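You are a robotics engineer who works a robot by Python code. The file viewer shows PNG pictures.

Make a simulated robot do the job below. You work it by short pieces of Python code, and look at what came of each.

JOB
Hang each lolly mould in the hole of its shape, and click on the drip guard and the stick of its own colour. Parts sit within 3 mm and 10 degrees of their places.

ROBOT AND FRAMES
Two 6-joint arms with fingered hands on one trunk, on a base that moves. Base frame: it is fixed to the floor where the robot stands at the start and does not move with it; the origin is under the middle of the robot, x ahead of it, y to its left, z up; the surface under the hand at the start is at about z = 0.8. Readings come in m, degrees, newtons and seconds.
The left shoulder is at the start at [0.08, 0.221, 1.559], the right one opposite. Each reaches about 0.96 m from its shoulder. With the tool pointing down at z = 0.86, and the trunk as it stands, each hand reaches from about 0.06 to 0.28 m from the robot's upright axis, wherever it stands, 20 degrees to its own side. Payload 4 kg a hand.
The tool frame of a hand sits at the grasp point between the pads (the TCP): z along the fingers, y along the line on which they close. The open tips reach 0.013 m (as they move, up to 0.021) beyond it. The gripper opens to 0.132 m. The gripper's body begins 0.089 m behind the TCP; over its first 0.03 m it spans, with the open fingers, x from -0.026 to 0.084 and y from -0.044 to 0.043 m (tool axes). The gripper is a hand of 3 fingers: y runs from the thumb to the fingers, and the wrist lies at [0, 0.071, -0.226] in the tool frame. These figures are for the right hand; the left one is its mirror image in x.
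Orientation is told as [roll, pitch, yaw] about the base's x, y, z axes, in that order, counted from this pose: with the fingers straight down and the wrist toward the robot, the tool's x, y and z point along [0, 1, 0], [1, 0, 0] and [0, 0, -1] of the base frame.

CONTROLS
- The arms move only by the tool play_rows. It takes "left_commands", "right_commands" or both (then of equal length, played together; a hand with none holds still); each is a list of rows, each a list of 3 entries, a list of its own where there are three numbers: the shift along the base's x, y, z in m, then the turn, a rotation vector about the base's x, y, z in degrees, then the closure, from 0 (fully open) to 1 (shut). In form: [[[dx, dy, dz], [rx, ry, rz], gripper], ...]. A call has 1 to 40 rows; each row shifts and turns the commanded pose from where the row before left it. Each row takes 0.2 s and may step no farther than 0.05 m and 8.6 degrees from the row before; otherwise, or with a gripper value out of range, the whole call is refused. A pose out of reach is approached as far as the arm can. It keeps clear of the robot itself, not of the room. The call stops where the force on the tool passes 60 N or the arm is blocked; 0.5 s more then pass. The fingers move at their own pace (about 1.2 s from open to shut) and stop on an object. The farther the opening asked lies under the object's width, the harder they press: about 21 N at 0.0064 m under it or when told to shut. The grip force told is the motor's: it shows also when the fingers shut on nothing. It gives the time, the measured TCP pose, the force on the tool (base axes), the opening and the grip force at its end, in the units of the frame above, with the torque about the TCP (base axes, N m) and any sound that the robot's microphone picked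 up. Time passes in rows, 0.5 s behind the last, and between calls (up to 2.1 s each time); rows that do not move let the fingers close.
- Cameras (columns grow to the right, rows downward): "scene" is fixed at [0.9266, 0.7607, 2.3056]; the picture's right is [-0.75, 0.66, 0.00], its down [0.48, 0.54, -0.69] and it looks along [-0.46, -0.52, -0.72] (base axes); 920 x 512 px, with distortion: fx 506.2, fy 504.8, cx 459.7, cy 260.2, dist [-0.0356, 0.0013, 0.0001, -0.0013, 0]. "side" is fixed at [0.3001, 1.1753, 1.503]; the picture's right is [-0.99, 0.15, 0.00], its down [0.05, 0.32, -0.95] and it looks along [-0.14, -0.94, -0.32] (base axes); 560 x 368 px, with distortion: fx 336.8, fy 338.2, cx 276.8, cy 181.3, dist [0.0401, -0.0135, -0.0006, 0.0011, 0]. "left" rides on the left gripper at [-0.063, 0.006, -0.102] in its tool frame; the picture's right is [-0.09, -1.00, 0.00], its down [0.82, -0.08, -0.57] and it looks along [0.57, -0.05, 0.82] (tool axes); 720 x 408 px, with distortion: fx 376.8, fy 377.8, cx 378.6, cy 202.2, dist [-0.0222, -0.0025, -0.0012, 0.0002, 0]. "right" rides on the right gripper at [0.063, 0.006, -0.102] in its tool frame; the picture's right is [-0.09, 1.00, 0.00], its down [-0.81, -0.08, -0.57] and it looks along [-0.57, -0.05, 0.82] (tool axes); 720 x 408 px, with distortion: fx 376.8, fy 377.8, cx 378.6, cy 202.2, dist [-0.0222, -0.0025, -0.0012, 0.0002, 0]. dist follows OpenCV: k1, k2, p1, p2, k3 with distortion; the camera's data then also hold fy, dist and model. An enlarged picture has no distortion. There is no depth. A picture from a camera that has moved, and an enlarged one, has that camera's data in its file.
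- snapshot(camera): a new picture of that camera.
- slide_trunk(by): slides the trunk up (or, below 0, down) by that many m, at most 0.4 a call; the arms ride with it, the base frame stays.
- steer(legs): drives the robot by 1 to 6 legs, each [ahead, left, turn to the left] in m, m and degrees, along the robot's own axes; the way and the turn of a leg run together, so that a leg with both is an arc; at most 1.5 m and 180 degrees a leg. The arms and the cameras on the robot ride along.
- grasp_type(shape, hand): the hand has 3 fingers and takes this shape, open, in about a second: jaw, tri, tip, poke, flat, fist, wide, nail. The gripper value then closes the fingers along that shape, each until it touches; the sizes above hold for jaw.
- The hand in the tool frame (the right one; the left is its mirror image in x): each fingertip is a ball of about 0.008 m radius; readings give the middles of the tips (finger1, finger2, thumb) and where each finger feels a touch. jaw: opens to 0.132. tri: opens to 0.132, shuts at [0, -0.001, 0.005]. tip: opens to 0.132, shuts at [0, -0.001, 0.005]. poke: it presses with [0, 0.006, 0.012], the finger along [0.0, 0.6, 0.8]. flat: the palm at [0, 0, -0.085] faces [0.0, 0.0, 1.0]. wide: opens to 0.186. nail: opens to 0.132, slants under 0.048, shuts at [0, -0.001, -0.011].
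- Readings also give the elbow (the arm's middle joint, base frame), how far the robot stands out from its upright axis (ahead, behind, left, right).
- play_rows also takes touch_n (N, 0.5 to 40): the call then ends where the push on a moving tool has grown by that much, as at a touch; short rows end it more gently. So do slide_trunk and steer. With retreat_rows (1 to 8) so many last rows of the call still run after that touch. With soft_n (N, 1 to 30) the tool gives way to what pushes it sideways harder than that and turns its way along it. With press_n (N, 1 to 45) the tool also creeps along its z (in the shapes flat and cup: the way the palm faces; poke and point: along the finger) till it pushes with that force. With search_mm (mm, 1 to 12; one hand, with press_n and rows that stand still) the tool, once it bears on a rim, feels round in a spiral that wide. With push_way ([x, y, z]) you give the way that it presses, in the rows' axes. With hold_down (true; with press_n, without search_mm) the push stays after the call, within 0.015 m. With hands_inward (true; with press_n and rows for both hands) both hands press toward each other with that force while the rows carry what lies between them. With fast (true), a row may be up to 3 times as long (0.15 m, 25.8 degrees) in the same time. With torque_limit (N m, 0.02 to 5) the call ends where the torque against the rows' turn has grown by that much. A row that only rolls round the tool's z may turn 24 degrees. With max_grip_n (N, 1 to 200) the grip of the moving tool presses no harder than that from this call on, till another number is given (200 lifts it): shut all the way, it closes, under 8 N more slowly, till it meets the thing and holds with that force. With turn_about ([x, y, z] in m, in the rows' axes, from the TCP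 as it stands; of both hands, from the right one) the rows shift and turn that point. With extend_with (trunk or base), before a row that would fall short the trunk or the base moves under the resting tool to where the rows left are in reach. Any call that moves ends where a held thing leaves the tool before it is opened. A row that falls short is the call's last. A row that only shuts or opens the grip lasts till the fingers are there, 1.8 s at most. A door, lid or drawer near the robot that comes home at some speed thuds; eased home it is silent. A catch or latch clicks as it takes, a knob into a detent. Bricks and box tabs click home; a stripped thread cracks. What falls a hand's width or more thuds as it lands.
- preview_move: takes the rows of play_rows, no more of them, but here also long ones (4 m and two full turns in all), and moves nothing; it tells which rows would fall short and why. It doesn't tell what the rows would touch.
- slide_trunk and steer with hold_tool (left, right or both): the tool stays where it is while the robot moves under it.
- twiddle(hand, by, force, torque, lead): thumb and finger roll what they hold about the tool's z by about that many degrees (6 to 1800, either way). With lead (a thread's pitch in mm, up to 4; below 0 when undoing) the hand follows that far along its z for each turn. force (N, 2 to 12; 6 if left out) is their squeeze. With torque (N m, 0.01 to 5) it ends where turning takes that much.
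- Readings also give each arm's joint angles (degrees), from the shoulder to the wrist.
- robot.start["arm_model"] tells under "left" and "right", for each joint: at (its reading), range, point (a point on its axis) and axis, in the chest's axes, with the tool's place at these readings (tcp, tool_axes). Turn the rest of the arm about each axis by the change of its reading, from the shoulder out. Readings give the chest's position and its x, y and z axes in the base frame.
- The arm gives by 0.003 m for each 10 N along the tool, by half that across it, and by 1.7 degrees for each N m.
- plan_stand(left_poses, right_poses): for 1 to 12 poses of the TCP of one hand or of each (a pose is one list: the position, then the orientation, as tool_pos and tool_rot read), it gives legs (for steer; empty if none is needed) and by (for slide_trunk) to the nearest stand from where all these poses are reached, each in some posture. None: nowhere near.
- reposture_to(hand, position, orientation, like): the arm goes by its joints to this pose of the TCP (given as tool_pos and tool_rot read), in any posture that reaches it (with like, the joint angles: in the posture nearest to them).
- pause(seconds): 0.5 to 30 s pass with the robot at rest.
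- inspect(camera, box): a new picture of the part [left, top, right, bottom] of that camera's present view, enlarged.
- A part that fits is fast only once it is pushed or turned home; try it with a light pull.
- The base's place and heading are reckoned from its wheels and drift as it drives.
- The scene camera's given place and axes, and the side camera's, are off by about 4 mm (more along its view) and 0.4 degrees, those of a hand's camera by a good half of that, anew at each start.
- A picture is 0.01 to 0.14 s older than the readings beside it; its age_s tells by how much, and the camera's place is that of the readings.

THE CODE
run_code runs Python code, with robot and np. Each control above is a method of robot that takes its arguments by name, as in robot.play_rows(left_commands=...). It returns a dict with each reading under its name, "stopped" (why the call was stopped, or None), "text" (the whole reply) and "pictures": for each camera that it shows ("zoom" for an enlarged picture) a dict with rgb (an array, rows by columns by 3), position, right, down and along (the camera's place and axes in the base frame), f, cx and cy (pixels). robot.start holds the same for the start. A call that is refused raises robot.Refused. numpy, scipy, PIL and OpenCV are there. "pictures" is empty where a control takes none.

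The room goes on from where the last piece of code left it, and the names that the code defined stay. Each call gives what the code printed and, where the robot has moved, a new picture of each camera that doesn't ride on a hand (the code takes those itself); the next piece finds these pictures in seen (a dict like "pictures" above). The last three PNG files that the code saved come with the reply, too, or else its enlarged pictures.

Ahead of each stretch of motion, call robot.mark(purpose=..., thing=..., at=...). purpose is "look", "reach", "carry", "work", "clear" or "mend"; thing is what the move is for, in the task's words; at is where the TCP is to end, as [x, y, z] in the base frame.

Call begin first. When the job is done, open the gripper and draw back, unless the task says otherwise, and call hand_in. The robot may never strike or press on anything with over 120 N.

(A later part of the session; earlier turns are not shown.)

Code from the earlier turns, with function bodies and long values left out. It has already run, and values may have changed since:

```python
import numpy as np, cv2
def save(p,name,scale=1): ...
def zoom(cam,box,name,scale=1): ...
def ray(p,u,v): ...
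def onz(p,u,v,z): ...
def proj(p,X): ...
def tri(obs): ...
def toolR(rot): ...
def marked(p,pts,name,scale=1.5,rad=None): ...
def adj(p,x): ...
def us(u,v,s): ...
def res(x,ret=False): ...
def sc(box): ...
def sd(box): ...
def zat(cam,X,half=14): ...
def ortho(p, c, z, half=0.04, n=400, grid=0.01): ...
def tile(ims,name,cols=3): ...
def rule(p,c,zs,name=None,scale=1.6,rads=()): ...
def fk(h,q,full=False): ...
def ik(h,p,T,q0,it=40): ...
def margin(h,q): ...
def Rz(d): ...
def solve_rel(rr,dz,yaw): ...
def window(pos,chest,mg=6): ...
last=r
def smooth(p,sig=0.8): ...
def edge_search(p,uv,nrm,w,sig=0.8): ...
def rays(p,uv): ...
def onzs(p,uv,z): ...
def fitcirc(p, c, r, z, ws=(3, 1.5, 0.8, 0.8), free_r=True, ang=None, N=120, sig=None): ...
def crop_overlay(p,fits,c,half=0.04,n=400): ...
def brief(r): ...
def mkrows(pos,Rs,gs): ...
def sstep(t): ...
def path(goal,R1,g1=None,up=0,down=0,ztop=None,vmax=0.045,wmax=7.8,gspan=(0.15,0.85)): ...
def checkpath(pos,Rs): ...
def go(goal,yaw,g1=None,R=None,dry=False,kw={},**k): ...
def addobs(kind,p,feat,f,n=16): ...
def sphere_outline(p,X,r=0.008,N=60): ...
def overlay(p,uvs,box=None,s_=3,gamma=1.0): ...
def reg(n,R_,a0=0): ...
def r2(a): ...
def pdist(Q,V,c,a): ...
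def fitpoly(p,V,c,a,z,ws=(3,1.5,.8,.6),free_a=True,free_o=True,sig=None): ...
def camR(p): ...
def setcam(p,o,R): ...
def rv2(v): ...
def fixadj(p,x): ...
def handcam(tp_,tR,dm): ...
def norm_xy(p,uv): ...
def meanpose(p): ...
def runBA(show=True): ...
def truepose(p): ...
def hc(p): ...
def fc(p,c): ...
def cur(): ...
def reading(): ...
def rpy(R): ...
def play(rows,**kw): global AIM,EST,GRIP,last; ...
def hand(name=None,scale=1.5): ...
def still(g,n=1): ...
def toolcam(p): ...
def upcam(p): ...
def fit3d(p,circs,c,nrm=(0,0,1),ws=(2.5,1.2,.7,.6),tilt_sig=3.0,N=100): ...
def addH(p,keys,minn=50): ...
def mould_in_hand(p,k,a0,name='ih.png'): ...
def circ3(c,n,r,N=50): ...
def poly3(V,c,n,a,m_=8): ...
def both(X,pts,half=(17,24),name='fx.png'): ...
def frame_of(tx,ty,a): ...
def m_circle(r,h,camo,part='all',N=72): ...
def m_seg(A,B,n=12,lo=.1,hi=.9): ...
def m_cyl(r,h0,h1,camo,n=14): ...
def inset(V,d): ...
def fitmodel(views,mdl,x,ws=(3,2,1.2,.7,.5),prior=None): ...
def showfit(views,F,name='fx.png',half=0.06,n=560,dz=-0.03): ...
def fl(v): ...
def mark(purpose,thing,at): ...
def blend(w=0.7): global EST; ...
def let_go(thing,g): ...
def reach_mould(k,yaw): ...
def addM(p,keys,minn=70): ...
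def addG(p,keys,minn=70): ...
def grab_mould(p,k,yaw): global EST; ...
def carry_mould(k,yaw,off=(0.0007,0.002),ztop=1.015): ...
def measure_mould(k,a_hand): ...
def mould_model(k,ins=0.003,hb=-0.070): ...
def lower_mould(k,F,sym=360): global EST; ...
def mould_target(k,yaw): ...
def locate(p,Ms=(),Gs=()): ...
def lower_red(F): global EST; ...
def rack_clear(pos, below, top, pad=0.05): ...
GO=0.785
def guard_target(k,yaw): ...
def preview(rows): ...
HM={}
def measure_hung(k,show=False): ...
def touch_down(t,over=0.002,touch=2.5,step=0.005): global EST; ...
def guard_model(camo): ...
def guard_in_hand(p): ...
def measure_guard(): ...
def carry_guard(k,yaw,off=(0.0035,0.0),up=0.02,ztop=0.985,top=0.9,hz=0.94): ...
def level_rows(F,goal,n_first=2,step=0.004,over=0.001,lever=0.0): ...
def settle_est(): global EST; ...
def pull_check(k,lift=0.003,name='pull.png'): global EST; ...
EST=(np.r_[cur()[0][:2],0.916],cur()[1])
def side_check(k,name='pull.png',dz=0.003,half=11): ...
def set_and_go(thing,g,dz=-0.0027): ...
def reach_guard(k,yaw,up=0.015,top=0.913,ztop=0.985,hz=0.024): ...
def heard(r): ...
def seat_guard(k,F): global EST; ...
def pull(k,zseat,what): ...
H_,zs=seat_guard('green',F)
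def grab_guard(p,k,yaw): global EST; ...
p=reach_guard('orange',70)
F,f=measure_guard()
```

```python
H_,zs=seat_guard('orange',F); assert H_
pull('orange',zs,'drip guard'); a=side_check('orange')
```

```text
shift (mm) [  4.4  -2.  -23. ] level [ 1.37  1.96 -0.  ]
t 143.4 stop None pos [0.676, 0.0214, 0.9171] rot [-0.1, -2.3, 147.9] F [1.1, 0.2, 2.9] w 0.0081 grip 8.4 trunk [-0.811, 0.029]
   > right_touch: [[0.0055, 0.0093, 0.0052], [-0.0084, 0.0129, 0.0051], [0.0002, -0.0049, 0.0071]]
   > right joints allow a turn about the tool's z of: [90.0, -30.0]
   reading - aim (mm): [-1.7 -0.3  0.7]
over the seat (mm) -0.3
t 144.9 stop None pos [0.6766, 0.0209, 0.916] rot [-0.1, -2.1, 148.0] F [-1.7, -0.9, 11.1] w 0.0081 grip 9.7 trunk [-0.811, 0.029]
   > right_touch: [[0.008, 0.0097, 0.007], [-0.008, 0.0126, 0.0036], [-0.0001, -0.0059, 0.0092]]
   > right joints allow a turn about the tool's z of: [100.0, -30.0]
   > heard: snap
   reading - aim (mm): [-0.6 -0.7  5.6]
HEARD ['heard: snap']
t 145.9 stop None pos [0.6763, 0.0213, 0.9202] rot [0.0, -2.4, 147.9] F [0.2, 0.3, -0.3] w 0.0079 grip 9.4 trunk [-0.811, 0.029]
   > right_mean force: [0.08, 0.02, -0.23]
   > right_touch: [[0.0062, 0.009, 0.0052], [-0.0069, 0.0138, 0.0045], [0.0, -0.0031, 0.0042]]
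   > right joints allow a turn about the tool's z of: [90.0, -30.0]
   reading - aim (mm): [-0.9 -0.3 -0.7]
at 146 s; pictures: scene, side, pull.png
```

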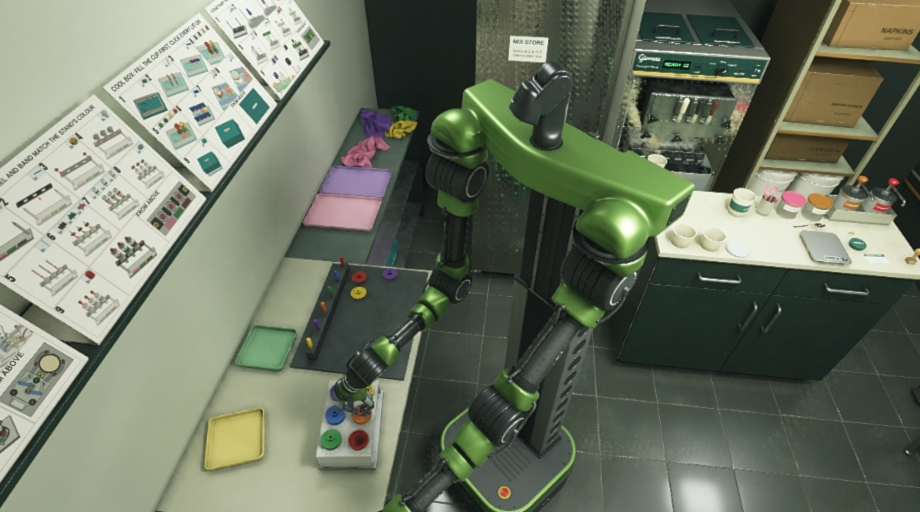

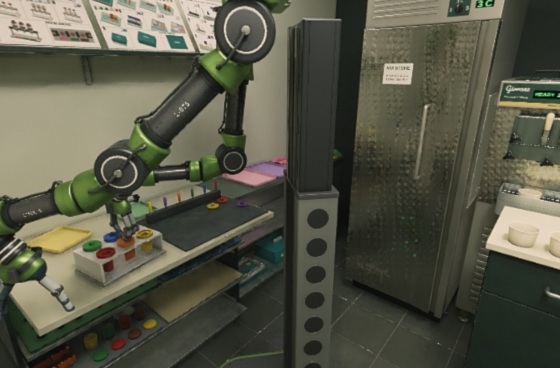

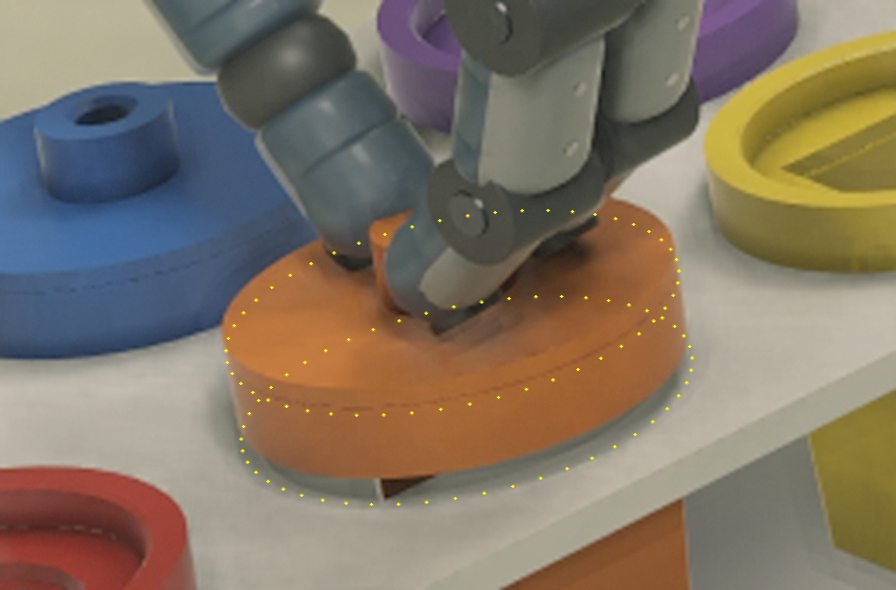

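```python
set_and_go("orange drip guard",GO,-0.0035)
p=reach_guard('yellow',58); locate(p,[],['yellow','red'])
grab_guard(p,'yellow',58)
carry_guard('yellow',143,off=(0.0035,-0.001),up=0.03,top=0.913,ztop=0.995)
F,f=measure_guard(); print('mould',HM['yellow'])
```

```text
t 147.6 stop None pos [0.6761, 0.0219, 0.9167] rot [0.0, -2.4, 147.9] F [-0.1, 0.5, 0.0] w 0.0299 grip 0.0 trunk [-0.811, 0.029]
   > right_mean force: [0.17, 0.1, -0.33]
   > right joints allow a turn about the tool's z of: [90.0, -30.0]
   reading - aim (mm): [-0.8  0.4 -0.5]
18 (np.float64(37.4), np.float64(68.7), array([  65.,    8.,    0.,   69.,  -39.,  -59., -108.])) clear 0.0163 every row is in reach
t 151.5 stop None pos [0.384, -0.454, 0.8573] rot [-0.4, 0.0, 58.2] F [0.3, -0.5, -0.3] w 0.0293 grip 0.0 trunk [-0.811, 0.029]
   > right joints allow a turn about the tool's z of: [300.0, -40.0]
   reading - aim (mm): [ 2.  -0.6  2.3]
G yellow [0.9 0.1 0. ] 105 0.06
G red [1.1 0.1 0. ] 120 0.09
true - est (mm) [0.4 0.3 1.2]
t 153.5 stop stopped in row 6 (right hand): the force on the tool changed by as much as was asked; the commanded pose now lies on the row's line, as far along as the tool got pos [0.382, -0.4559, 0.8325] rot [-0.4, 0.1, 58.2] F [-0.3, 0.3, 1.6] w 0.0296 grip 0.1 trunk [-0.811, 0.029]
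   > right_touch: [[0.0128, 0.0203, 0.0139], -, -]
   > right joints allow a turn about the tool's z of: [100.0, -40.0]
   > stopped in row 6 (right hand): the force on the tool changed by as much as was asked; the commanded pose now lies on the row's line, as far along as the tool got
   reading - aim (mm): [-0.1 -2.6  3. ]
z - target (mm) 1.5
t 156.6 stop None pos [0.3811, -0.4541, 0.8329] rot [-0.4, 0.1, 58.2] F [-0.5, 0.2, -0.4] w 0.0083 grip 10.2 trunk [-0.811, 0.029]
   > right_mean force: [-0.03, 0.1, 0.32]
   > right_touch: [[0.0078, 0.0061, 0.0047], [-0.0068, 0.0085, 0.0034], [-0.0005, -0.0063, 0.0038]]
   > right joints allow a turn about the tool's z of: [100.0, -40.0]
   reading - aim (mm): [-1.   0.   0.4]
18 (np.float64(33.5), np.float64(64.9), array([  -4.,   -9.,    0.,  103.,  -28.,  -64., -133.])) clear 0.0157 every row is in reach
t 161.0 stop None pos [0.6227, -0.0351, 0.9404] rot [0.1, 0.2, 142.9] F [-0.8, 0.1, -0.3] w 0.0087 grip 10.0 trunk [-0.811, 0.029]
   > right_touch: [[0.0075, 0.0062, 0.0046], [-0.0072, 0.0074, 0.004], [0.0005, -0.0059, 0.004]]
   > right joints allow a turn about the tool's z of: [80.0, -20.0]
   reading - aim (mm): [-1.4  1.5  0.4]
in hand: disc [  1.9  -1.1 -14.1] tilt [1.49 0.45] [86]
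fixed: [ 0.6211 -0.0336  0.926 ] tilt [-2.01  0.34] [101, 103] | hand: [ 0.6229 -0.0342  0.926 ] [-1.49  0.59]
mould [ 0.6219 -0.0337  0.8989]
at 161 s; pictures: scene, side, hp.png, fx.png
```

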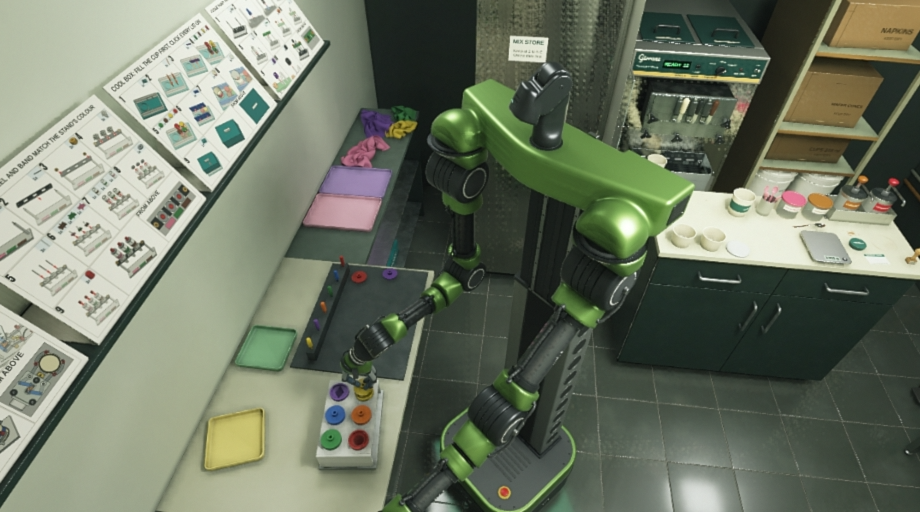

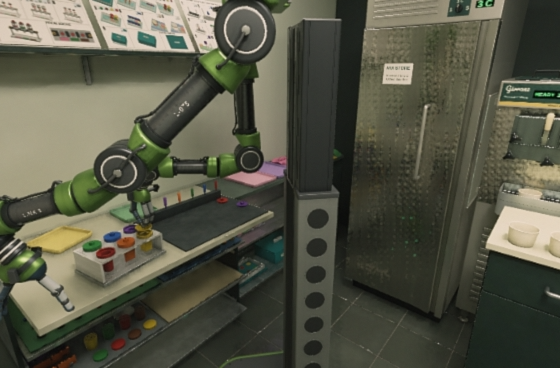

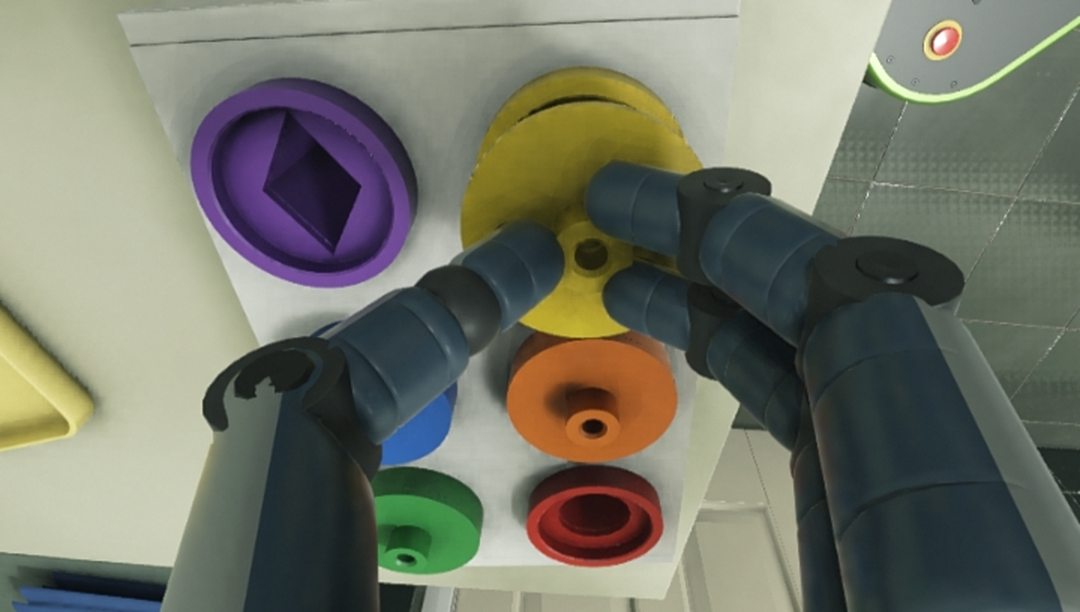

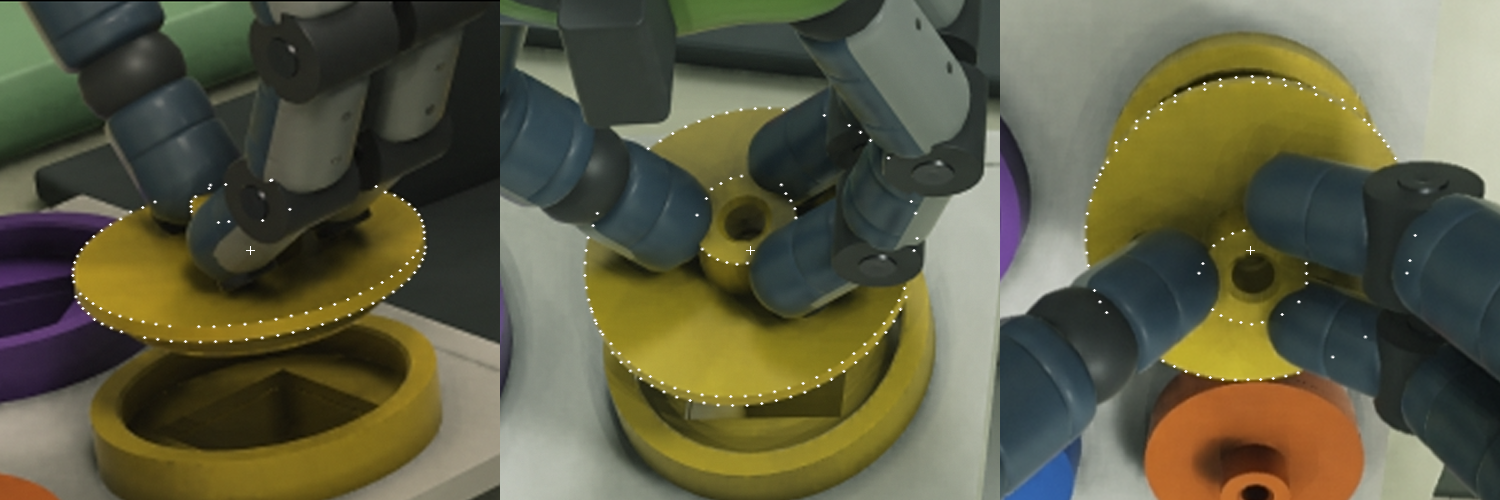

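```python
H_,zs=seat_guard('yellow',F); assert H_
pull('yellow',zs,'drip guard'); a=side_check('yellow')
```

```text
shift (mm) [  1.4  -0.2 -25.1] level [ 0.34  2.01 -0.  ]
t 162.9 stop None pos [0.625, -0.0363, 0.9174] rot [0.9, -1.7, 142.9] F [-1.1, 2.0, 5.5] w 0.0087 grip 10.0 trunk [-0.811, 0.029]
   > right_touch: [[0.0063, 0.0064, 0.0044], [-0.0063, 0.0082, 0.0049], [-0.0016, -0.0086, 0.0074]]
   > right joints allow a turn about the tool's z of: [90.0, -20.0]
   reading - aim (mm): [-0.1  0.1  2.4]
over the seat (mm) 1.4
t 164.3 stop None pos [0.6241, -0.0357, 0.9154] rot [0.9, -1.6, 142.9] F [-5.4, 1.2, 15.8] w 0.0098 grip 10.4 trunk [-0.811, 0.029]
   > right_touch: [[0.007, 0.0073, 0.0076], [-0.0081, 0.0085, 0.0047], [-0.0022, -0.009, 0.0082]]
   > right joints allow a turn about the tool's z of: [90.0, -20.0]
   > heard: snap
   reading - aim (mm): [-0.9  0.6  6.4]
HEARD ['heard: snap']
t 165.5 stop None pos [0.6238, -0.0377, 0.9199] rot [1.0, -1.8, 142.9] F [-0.8, 0.7, 0.2] w 0.0095 grip 10.1 trunk [-0.811, 0.029]
   > right_mean force: [-0.36, -0.28, -0.13]
   > right_touch: [[0.007, 0.0054, 0.0053], [-0.0073, 0.0073, 0.0041], [-0.0005, -0.0074, 0.0042]]
   > right joints allow a turn about the tool's z of: [90.0, -20.0]
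   reading - aim (mm): [-1.2 -1.4  0.4]
at 166 s; pictures: scene, side, pull.png
```

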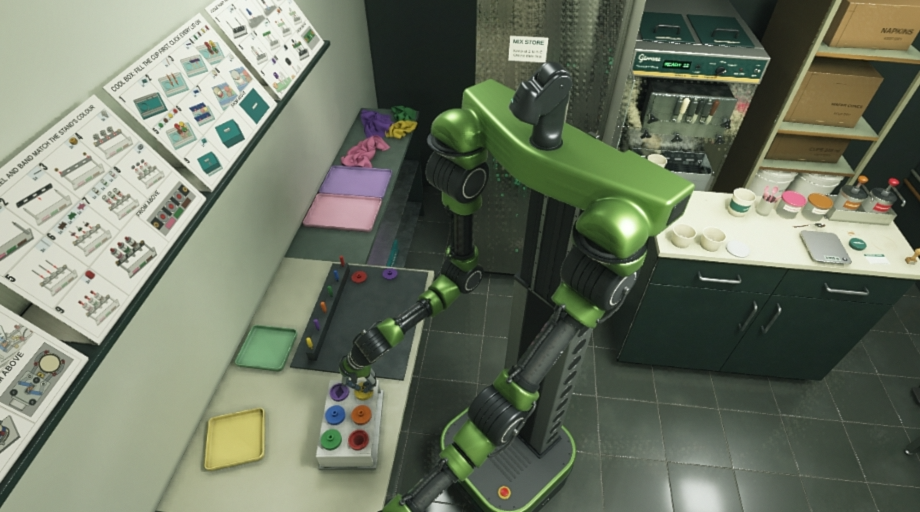

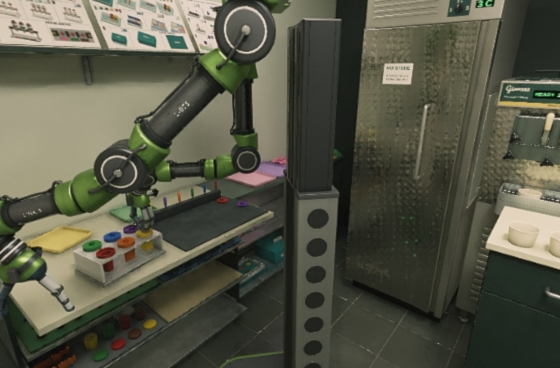

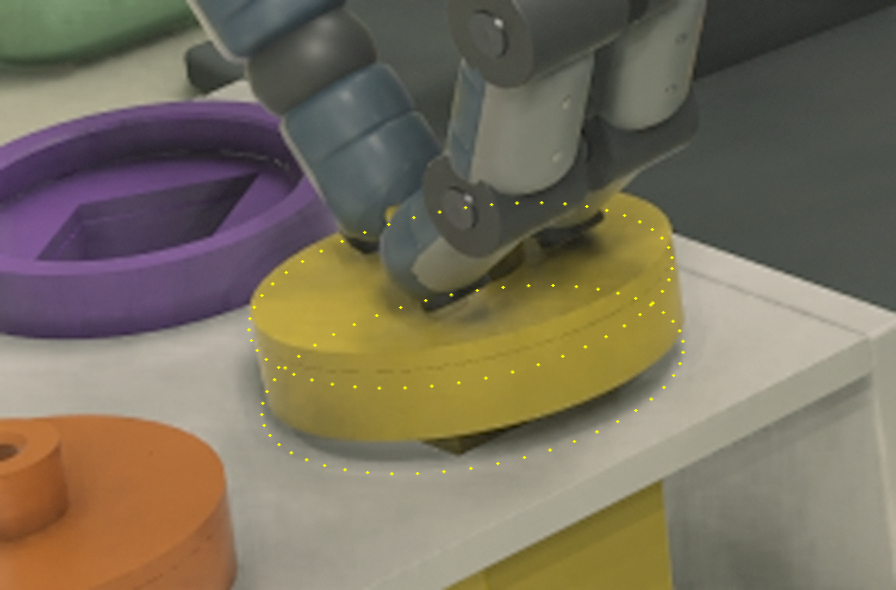

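```python
set_and_go("yellow drip guard",GO,-0.004)
p=reach_guard('red',48); locate(p,[],['red'])
for k in('red','purple'): measure_hung(k)
grab_guard(p,'red',48)
carry_guard('red',150,off=(0.003,-0.001),up=0.05,top=0.913,ztop=0.995)
F,f=measure_guard(); print('mould',HM['red'])
```

```text
t 167.5 stop None pos [0.6241, -0.0362, 0.9166] rot [1.0, -1.9, 143.0] F [-0.5, 0.6, 2.0] w 0.0286 grip 0.1 trunk [-0.811, 0.029]
   > right_mean force: [-0.82, 0.44, 1.47]
   > right_touch: [-, [-0.0161, 0.0223, 0.0152], [-0.0053, -0.0267, 0.0145]]
   > right joints allow a turn about the tool's z of: [90.0, -20.0]
   reading - aim (mm): [-0.6  0.6  1. ]
18 (np.float64(33.7), np.float64(54.0), array([  73.,   19.,    0.,   54.,  -41.,  -57., -103.])) clear 0.0157 every row is in reach
t 171.5 stop None pos [0.3364, -0.5211, 0.8557] rot [0.0, -0.1, 47.9] F [-0.9, -0.1, 0.6] w 0.0269 grip 0.1 trunk [-0.811, 0.029]
   > right joints allow a turn about the tool's z of: [50.0, -40.0]
   reading - aim (mm): [ 1.7 -0.2  0.7]
G red [ 0.2 -0.8  0. ] 107 0.1
true - est (mm) [1.8 0.7 0.6]
red rim [0.7215 0.0861 0.899 ] off hole (mm) [0.  0.5 0.1] tilt [-0.  -0.1] angle off 4.0 [133, 161]
purple rim [ 0.6808 -0.0839  0.8991] off hole (mm) [ 0.1 -0.2  0.2] tilt [-0. -0.] angle off 0.4 [119, 141]
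t 173.4 stop stopped in row 6 (right hand): the force on the tool changed by as much as was asked; the commanded pose now lies on the row's line, as far along as the tool got pos [0.3332, -0.5235, 0.8324] rot [0.2, 0.0, 47.8] F [0.2, -0.4, 1.6] w 0.0271 grip 0.1 trunk [-0.811, 0.029]
   > right_touch: [[0.0098, 0.0216, 0.0151], -, -]
   > right joints allow a turn about the tool's z of: [40.0, -40.0]
   > stopped in row 6 (right hand): the force on the tool changed by as much as was asked; the commanded pose now lies on the row's line, as far along as the tool got
   reading - aim (mm): [-1.5 -2.5  2.9]
z - target (mm) 1.4
t 175.8 stop None pos [0.3343, -0.5225, 0.8325] rot [0.1, 0.1, 47.8] F [0.6, 0.5, -0.2] w 0.0113 grip 6.4 trunk [-0.811, 0.029]
   > right_mean force: [0.12, 0.03, 0.53]
   > right_touch: [[0.0066, 0.0029, 0.0031], [-0.0069, 0.0018, 0.0037], [-0.0005, -0.0115, 0.0045]]
   > right joints allow a turn about the tool's z of: [40.0, -40.0]
   reading - aim (mm): [ 0.  -0.8  0.1]
25 (np.float64(33.7), np.float64(48.1), array([ -18.,    8.,    0.,   83.,  -32.,  -66., -126.])) clear 0.014 every row is in reach
t 181.8 stop None pos [0.7215, 0.0831, 0.9413] rot [0.0, 0.1, 150.0] F [-0.3, 0.6, -0.4] w 0.0112 grip 9.6 trunk [-0.811, 0.029]
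   > right_touch: [[0.0069, 0.0026, 0.0043], [-0.0072, 0.0018, 0.0041], [0.0008, -0.0108, 0.0024]]
   > right joints allow a turn about the tool's z of: [90.0, -30.0]
   reading - aim (mm): [-2.1 -0.6  1.3]
in hand: disc [  2.9   3.7 -13.2] tilt [-1.38 -1.02] [59]
fixed: [0.7188 0.0806 0.9271] tilt [ 5.07 -0.33] [59, 62] | hand: [0.7186 0.0818 0.9272] [1.68 0.21]
mould [0.7215 0.0861 0.899 ]
at 182 s; pictures: scene, side, hp.png, fx.png
```

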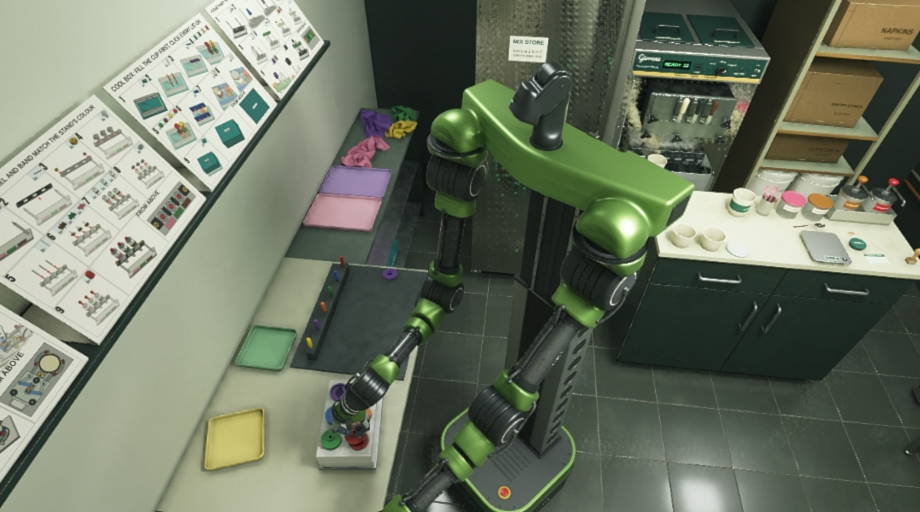

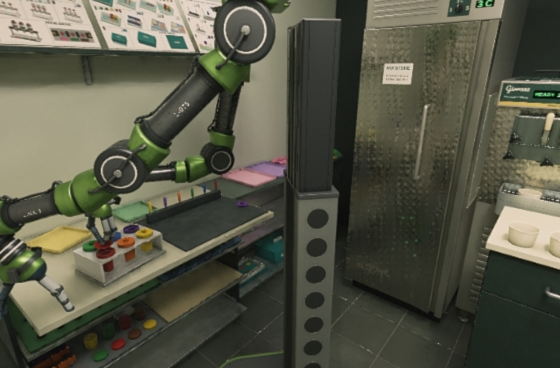

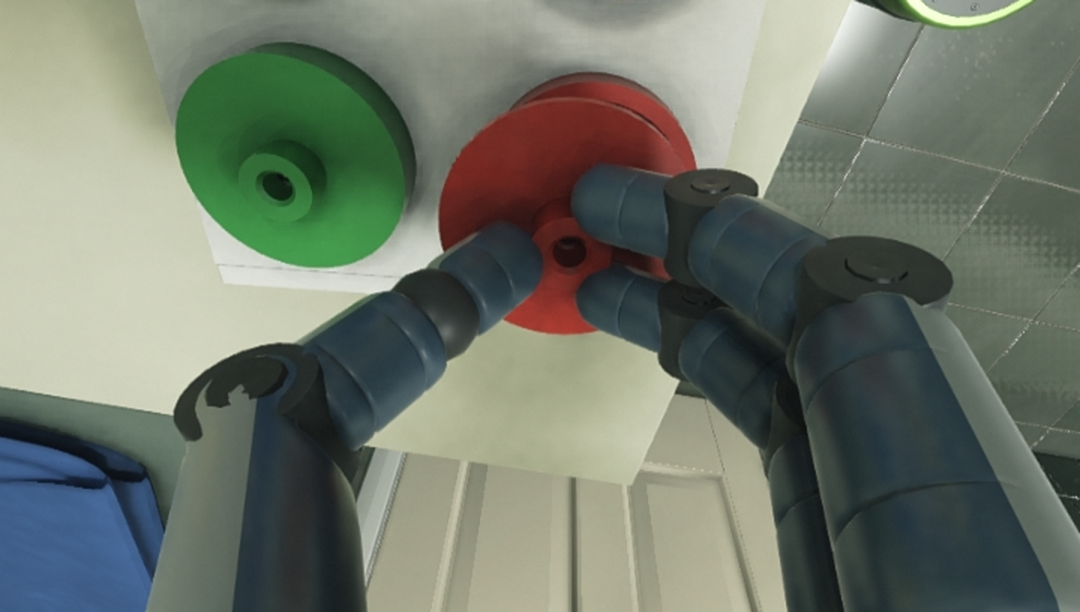

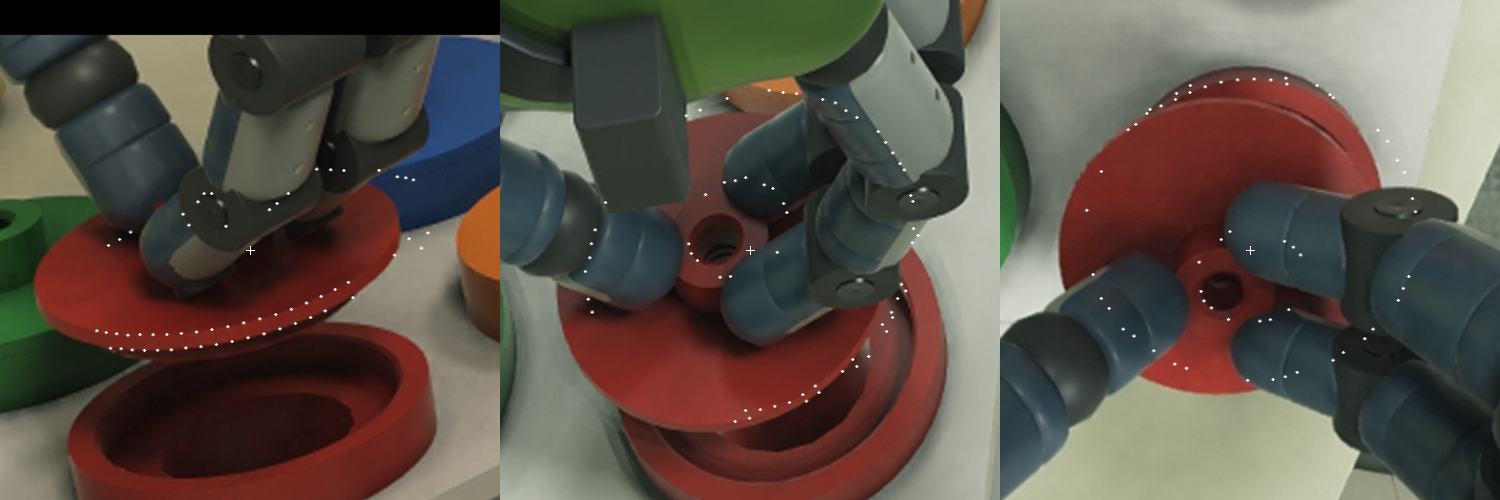

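```python
def guard_in_hand(p):
    u=upcam(p)
    F=max([fitmodel([u],guard_model,[dx,dy,-0.0142,0,0,0],ws=(1.5,1,.6,.5),prior=(np.array([.002,0,-.0142,0,0,0]),np.array([.01,.01,.003,.1,.1,.01]))) for dx in np.arange(-.005,.0081,.002) for dy in(-.003,-.001,.001,.003)],key=lambda F:sum(F['n']))
    print('in hand: disc',np.round(F['c']*1000,1),'tilt',np.round(F['tilt'],2),F['n']); return u,F
F,f=measure_guard(); print('mould',HM['red'])
```

```text
in hand: disc [ -2.7   0.5 -13.6] tilt [ 0.96 -0.55] [93]
fixed: [0.7243 0.0801 0.9274] tilt [-1.76  0.64] [95, 98] | hand: [0.725  0.0817 0.9267] [-0.58  0.97]
mould [0.7215 0.0861 0.899 ]
at 182 s; pictures: hp.png, fx.png
```

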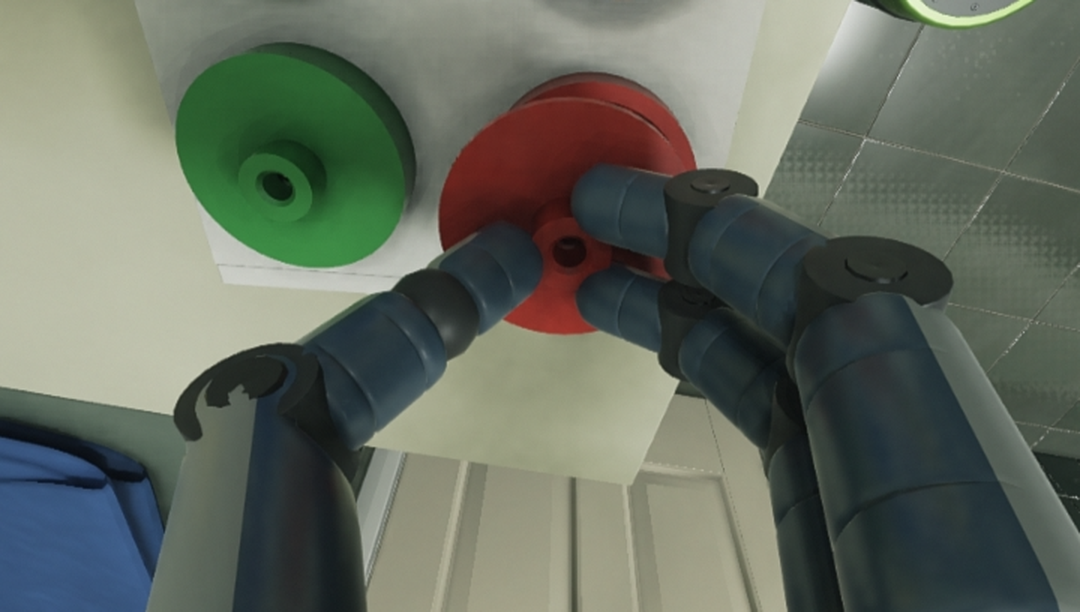

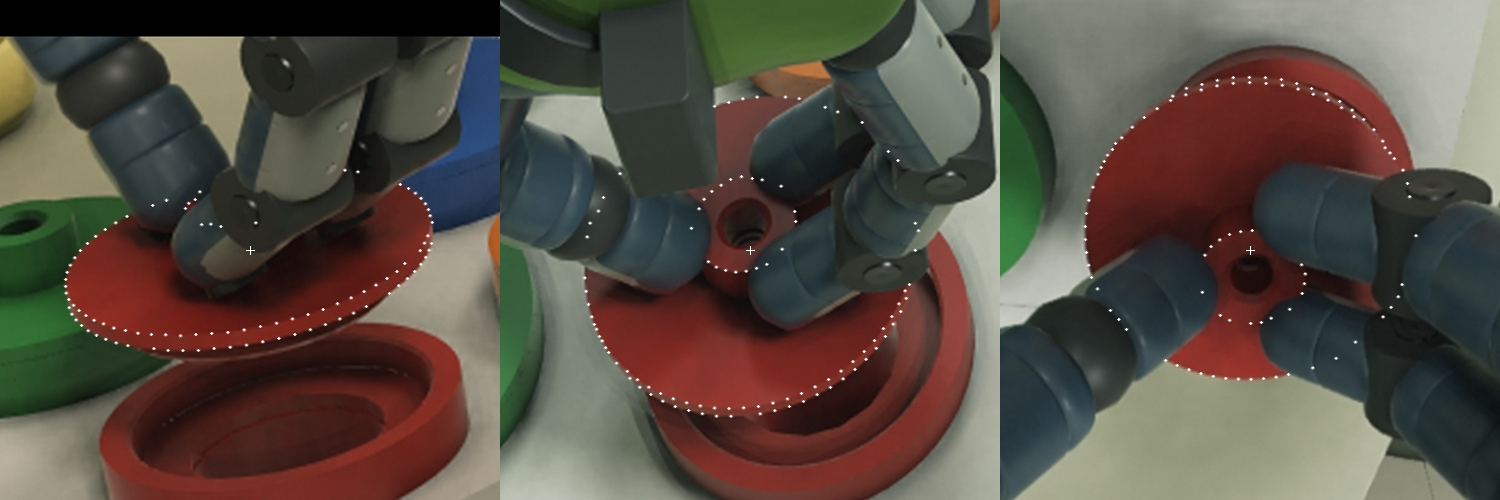

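```python
H_,zs=seat_guard('red',F); assert H_
pull('red',zs,'drip guard'); a=side_check('red')
```

```text
shift (mm) [ -2.4   5.9 -26.4] level [ 0.64  1.76 -0.  ]
t 184.1 stop stopped in row 7 (right hand): the force on the tool changed by as much as was asked; the commanded pose now lies on the row's line, as far along as the tool got pos [0.7204, 0.0877, 0.9172] rot [0.2, -1.5, 149.8] F [-0.8, -0.8, 3.0] w 0.009 grip 9.6 trunk [-0.811, 0.029]
   > right_touch: [[0.007, 0.003, 0.0033], [-0.0073, 0.0019, 0.0042], [-0.0009, -0.0132, 0.0064]]
   > right joints allow a turn about the tool's z of: [120.0, -30.0]
   > stopped in row 7 (right hand): the force on the tool changed by as much as was asked; the commanded pose now lies on the row's line, as far along as the tool got
   reading - aim (mm): [-0.1 -1.7  3.2]
over the seat (mm) 2.2
t 185.9 stop None pos [0.7195, 0.0889, 0.9154] rot [0.3, -0.9, 149.7] F [-4.2, -4.9, 19.8] w 0.0111 grip 10.1 trunk [-0.811, 0.029]
   > right_touch: [[0.0082, 0.0037, 0.0065], [-0.0091, 0.0023, 0.0072], [-0.0008, -0.014, 0.0088]]
   > right joints allow a turn about the tool's z of: [310.0, -30.0]
   > heard: snap
   reading - aim (mm): [-1.  -0.   7.4]
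HEARD ['heard: snap']
t 187.0 stop None pos [0.7204, 0.0893, 0.9173] rot [0.5, -1.6, 149.9] F [0.7, -1.4, -0.4] w 0.0109 grip 7.3 trunk [-0.811, 0.029]
   > right_mean force: [0.17, -1.46, 0.08]
   > right_touch: [[0.0068, 0.0027, 0.0037], [-0.0064, 0.0023, 0.0056], [0.0011, -0.0113, 0.0057]]
   > right joints allow a turn about the tool's z of: [110.0, -30.0]
   reading - aim (mm): [-0.1  0.4 -1.2]
at 187 s; pictures: scene, side, pull.png
```

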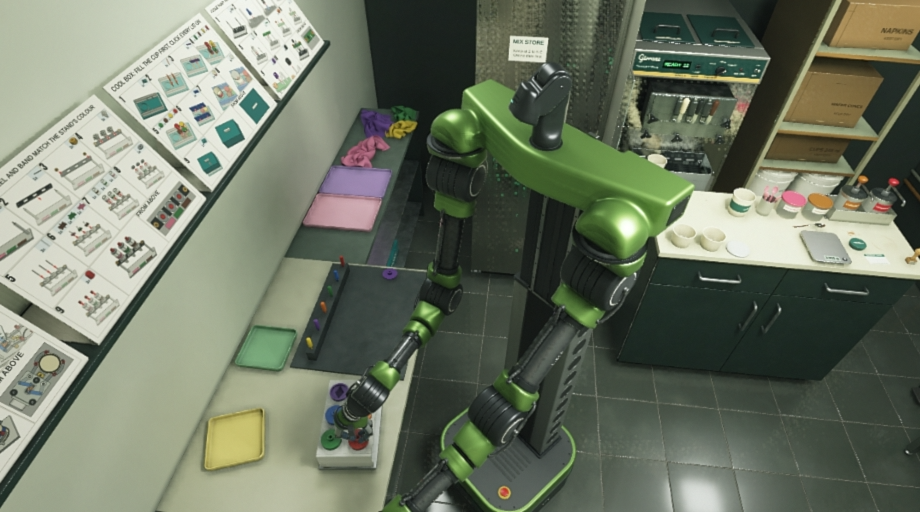

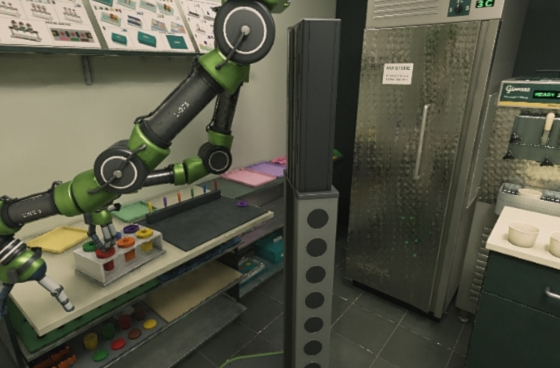

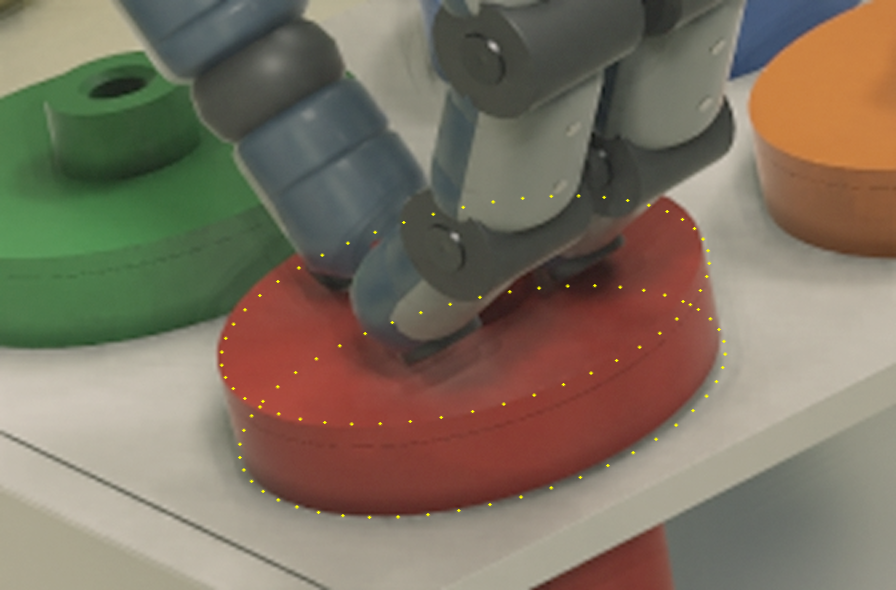

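```python
EST=(np.r_[cur()[0][:2],0.9165],cur()[1])
play([[[0,-0.0008,0.003],[0,0,0],1.0]]+still(1.0,2)); blend(0.5); a=side_check('red')
```

```text
t 187.9 stop None pos [0.7206, 0.0885, 0.9226] rot [0.5, -1.6, 149.9] F [0.2, -0.4, -0.2] w 0.0109 grip 6.8 trunk [-0.811, 0.029]
   > right_mean force: [0.59, -0.3, -0.08]
   > right_touch: [[0.0069, 0.0033, 0.0048], [-0.0072, 0.0021, 0.0042], [0.0011, -0.0106, 0.0059]]
   > right joints allow a turn about the tool's z of: [110.0, -30.0]
   reading - aim (mm): [0.1 0.3 3.1]
at 188 s; pictures: scene, side, pull.png
```

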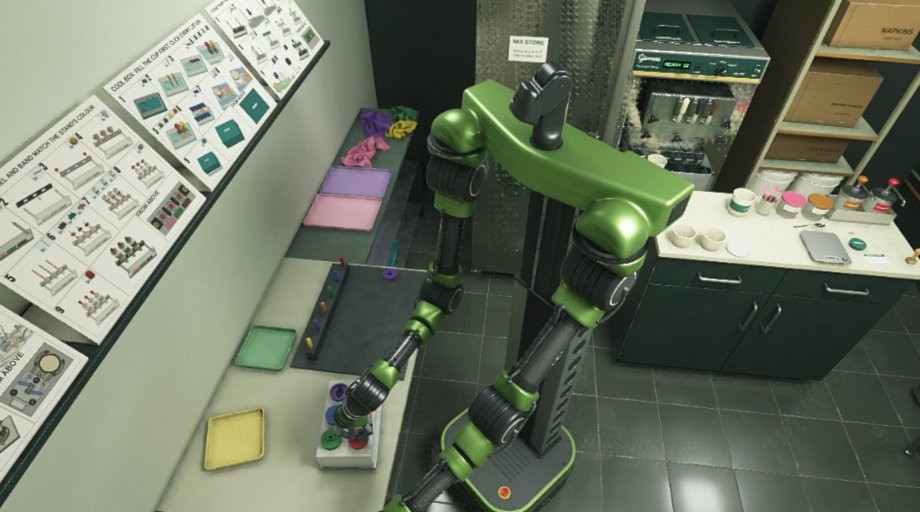

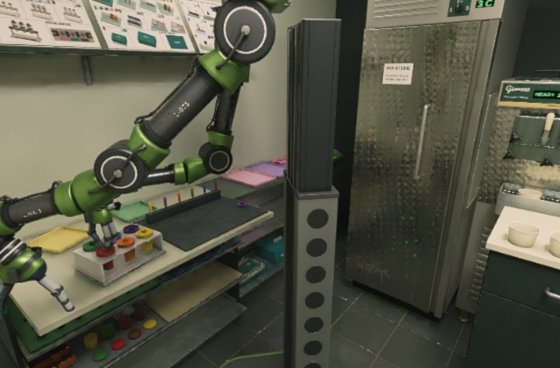

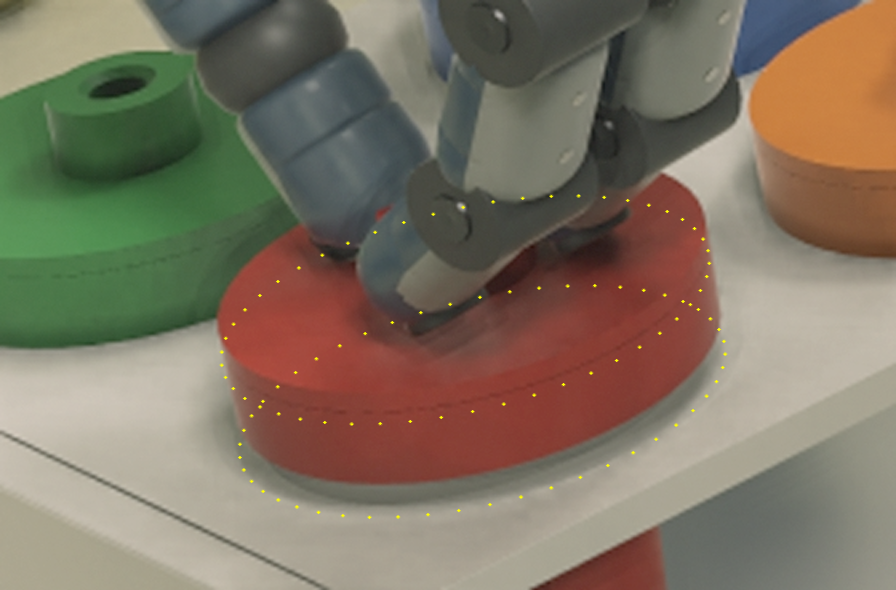

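```python
set_and_go("red drip guard",GO,-0.0035)
p=reach_guard('purple',45); locate(p,[],['purple'])
grab_guard(p,'purple',45)
carry_guard('purple',140,off=(0.002,-0.0005),up=0.03,top=0.913,ztop=0.99)
F,f=measure_guard(); print('mould',HM['purple'])
```

```text
t 189.8 stop None pos [0.7193, 0.0898, 0.9178] rot [0.3, -1.6, 149.9] F [0.1, -1.0, 0.1] w 0.0285 grip 0.1 trunk [-0.811, 0.029]
   > right_mean force: [0.21, -0.22, -0.28]
   > right joints allow a turn about the tool's z of: [110.0, -30.0]
   reading - aim (mm): [-1.2  1.4  0.2]
21 (np.float64(22.1), np.float64(73.7), array([  85.,    4.,    0.,   74.,  -36.,  -56., -115.])) clear 0.0168 every row is in reach
t 194.2 stop None pos [0.2317, -0.4555, 0.8549] rot [0.4, -0.3, 45.1] F [-0.2, 0.0, -0.1] w 0.0282 grip 0.0 trunk [-0.811, 0.029]
   > right joints allow a turn about the tool's z of: [310.0, -30.0]
   reading - aim (mm): [-0.1  0.  -0.1]
G purple [-0.  -0.4  0. ] 106 0.13
true - est (mm) [-0.3 -0.2 -0.4]
t 196.3 stop stopped in row 6 (right hand): the force on the tool changed by as much as was asked; the commanded pose now lies on the row's line, as far along as the tool got pos [0.2328, -0.457, 0.8328] rot [0.4, -0.3, 45.2] F [0.0, -1.2, 0.3] w 0.0294 grip 0.1 trunk [-0.811, 0.029]
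   > right_touch: [-, -, [-0.0038, -0.0249, 0.0151]]
   > right joints allow a turn about the tool's z of: [310.0, -30.0]
   > stopped in row 6 (right hand): the force on the tool changed by as much as was asked; the commanded pose now lies on the row's line, as far along as the tool got
   reading - aim (mm): [ 1.  -1.5  3.3]
z - target (mm) 1.8
t 199.3 stop None pos [0.232, -0.456, 0.8325] rot [0.2, -0.2, 45.3] F [-0.2, -0.9, 0.1] w 0.0096 grip 9.7 trunk [-0.811, 0.029]
   > right_mean force: [-0.03, -0.07, 0.31]
   > right_touch: [[0.0068, 0.0114, 0.0053], [-0.0057, 0.0097, 0.0048], [0.0008, -0.0042, 0.0042]]
   > right joints allow a turn about the tool's z of: [310.0, -30.0]
   reading - aim (mm): [-0.1 -0.  -0.3]
21 (np.float64(22.2), np.float64(69.6), array([   3.,   -0.,    0.,   93.,  -26.,  -62., -138.])) clear 0.0138 every row is in reach
t 204.4 stop None pos [0.6811, -0.0835, 0.9375] rot [-0.1, 0.5, 139.9] F [0.3, 0.4, 0.4] w 0.0098 grip 9.8 trunk [-0.811, 0.029]
   > right_touch: [[0.0071, 0.0116, 0.0054], [-0.0059, 0.0102, 0.0048], [0.0023, -0.0045, 0.0038]]
   > right joints allow a turn about the tool's z of: [90.0, -20.0]
   reading - aim (mm): [-0.9  2.1 -2.5]
in hand: disc [  3.8   0.8 -13.9] tilt [-0.66  1.2 ] [85]
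fixed: [ 0.6769 -0.0824  0.9245] tilt [-1.06 -1.52] [101, 103] | hand: [ 0.6783 -0.0831  0.9254] [-0.4  -1.27]
mould [ 0.6808 -0.0839  0.8991]
at 204 s; pictures: scene, side, hp.png, fx.png
```

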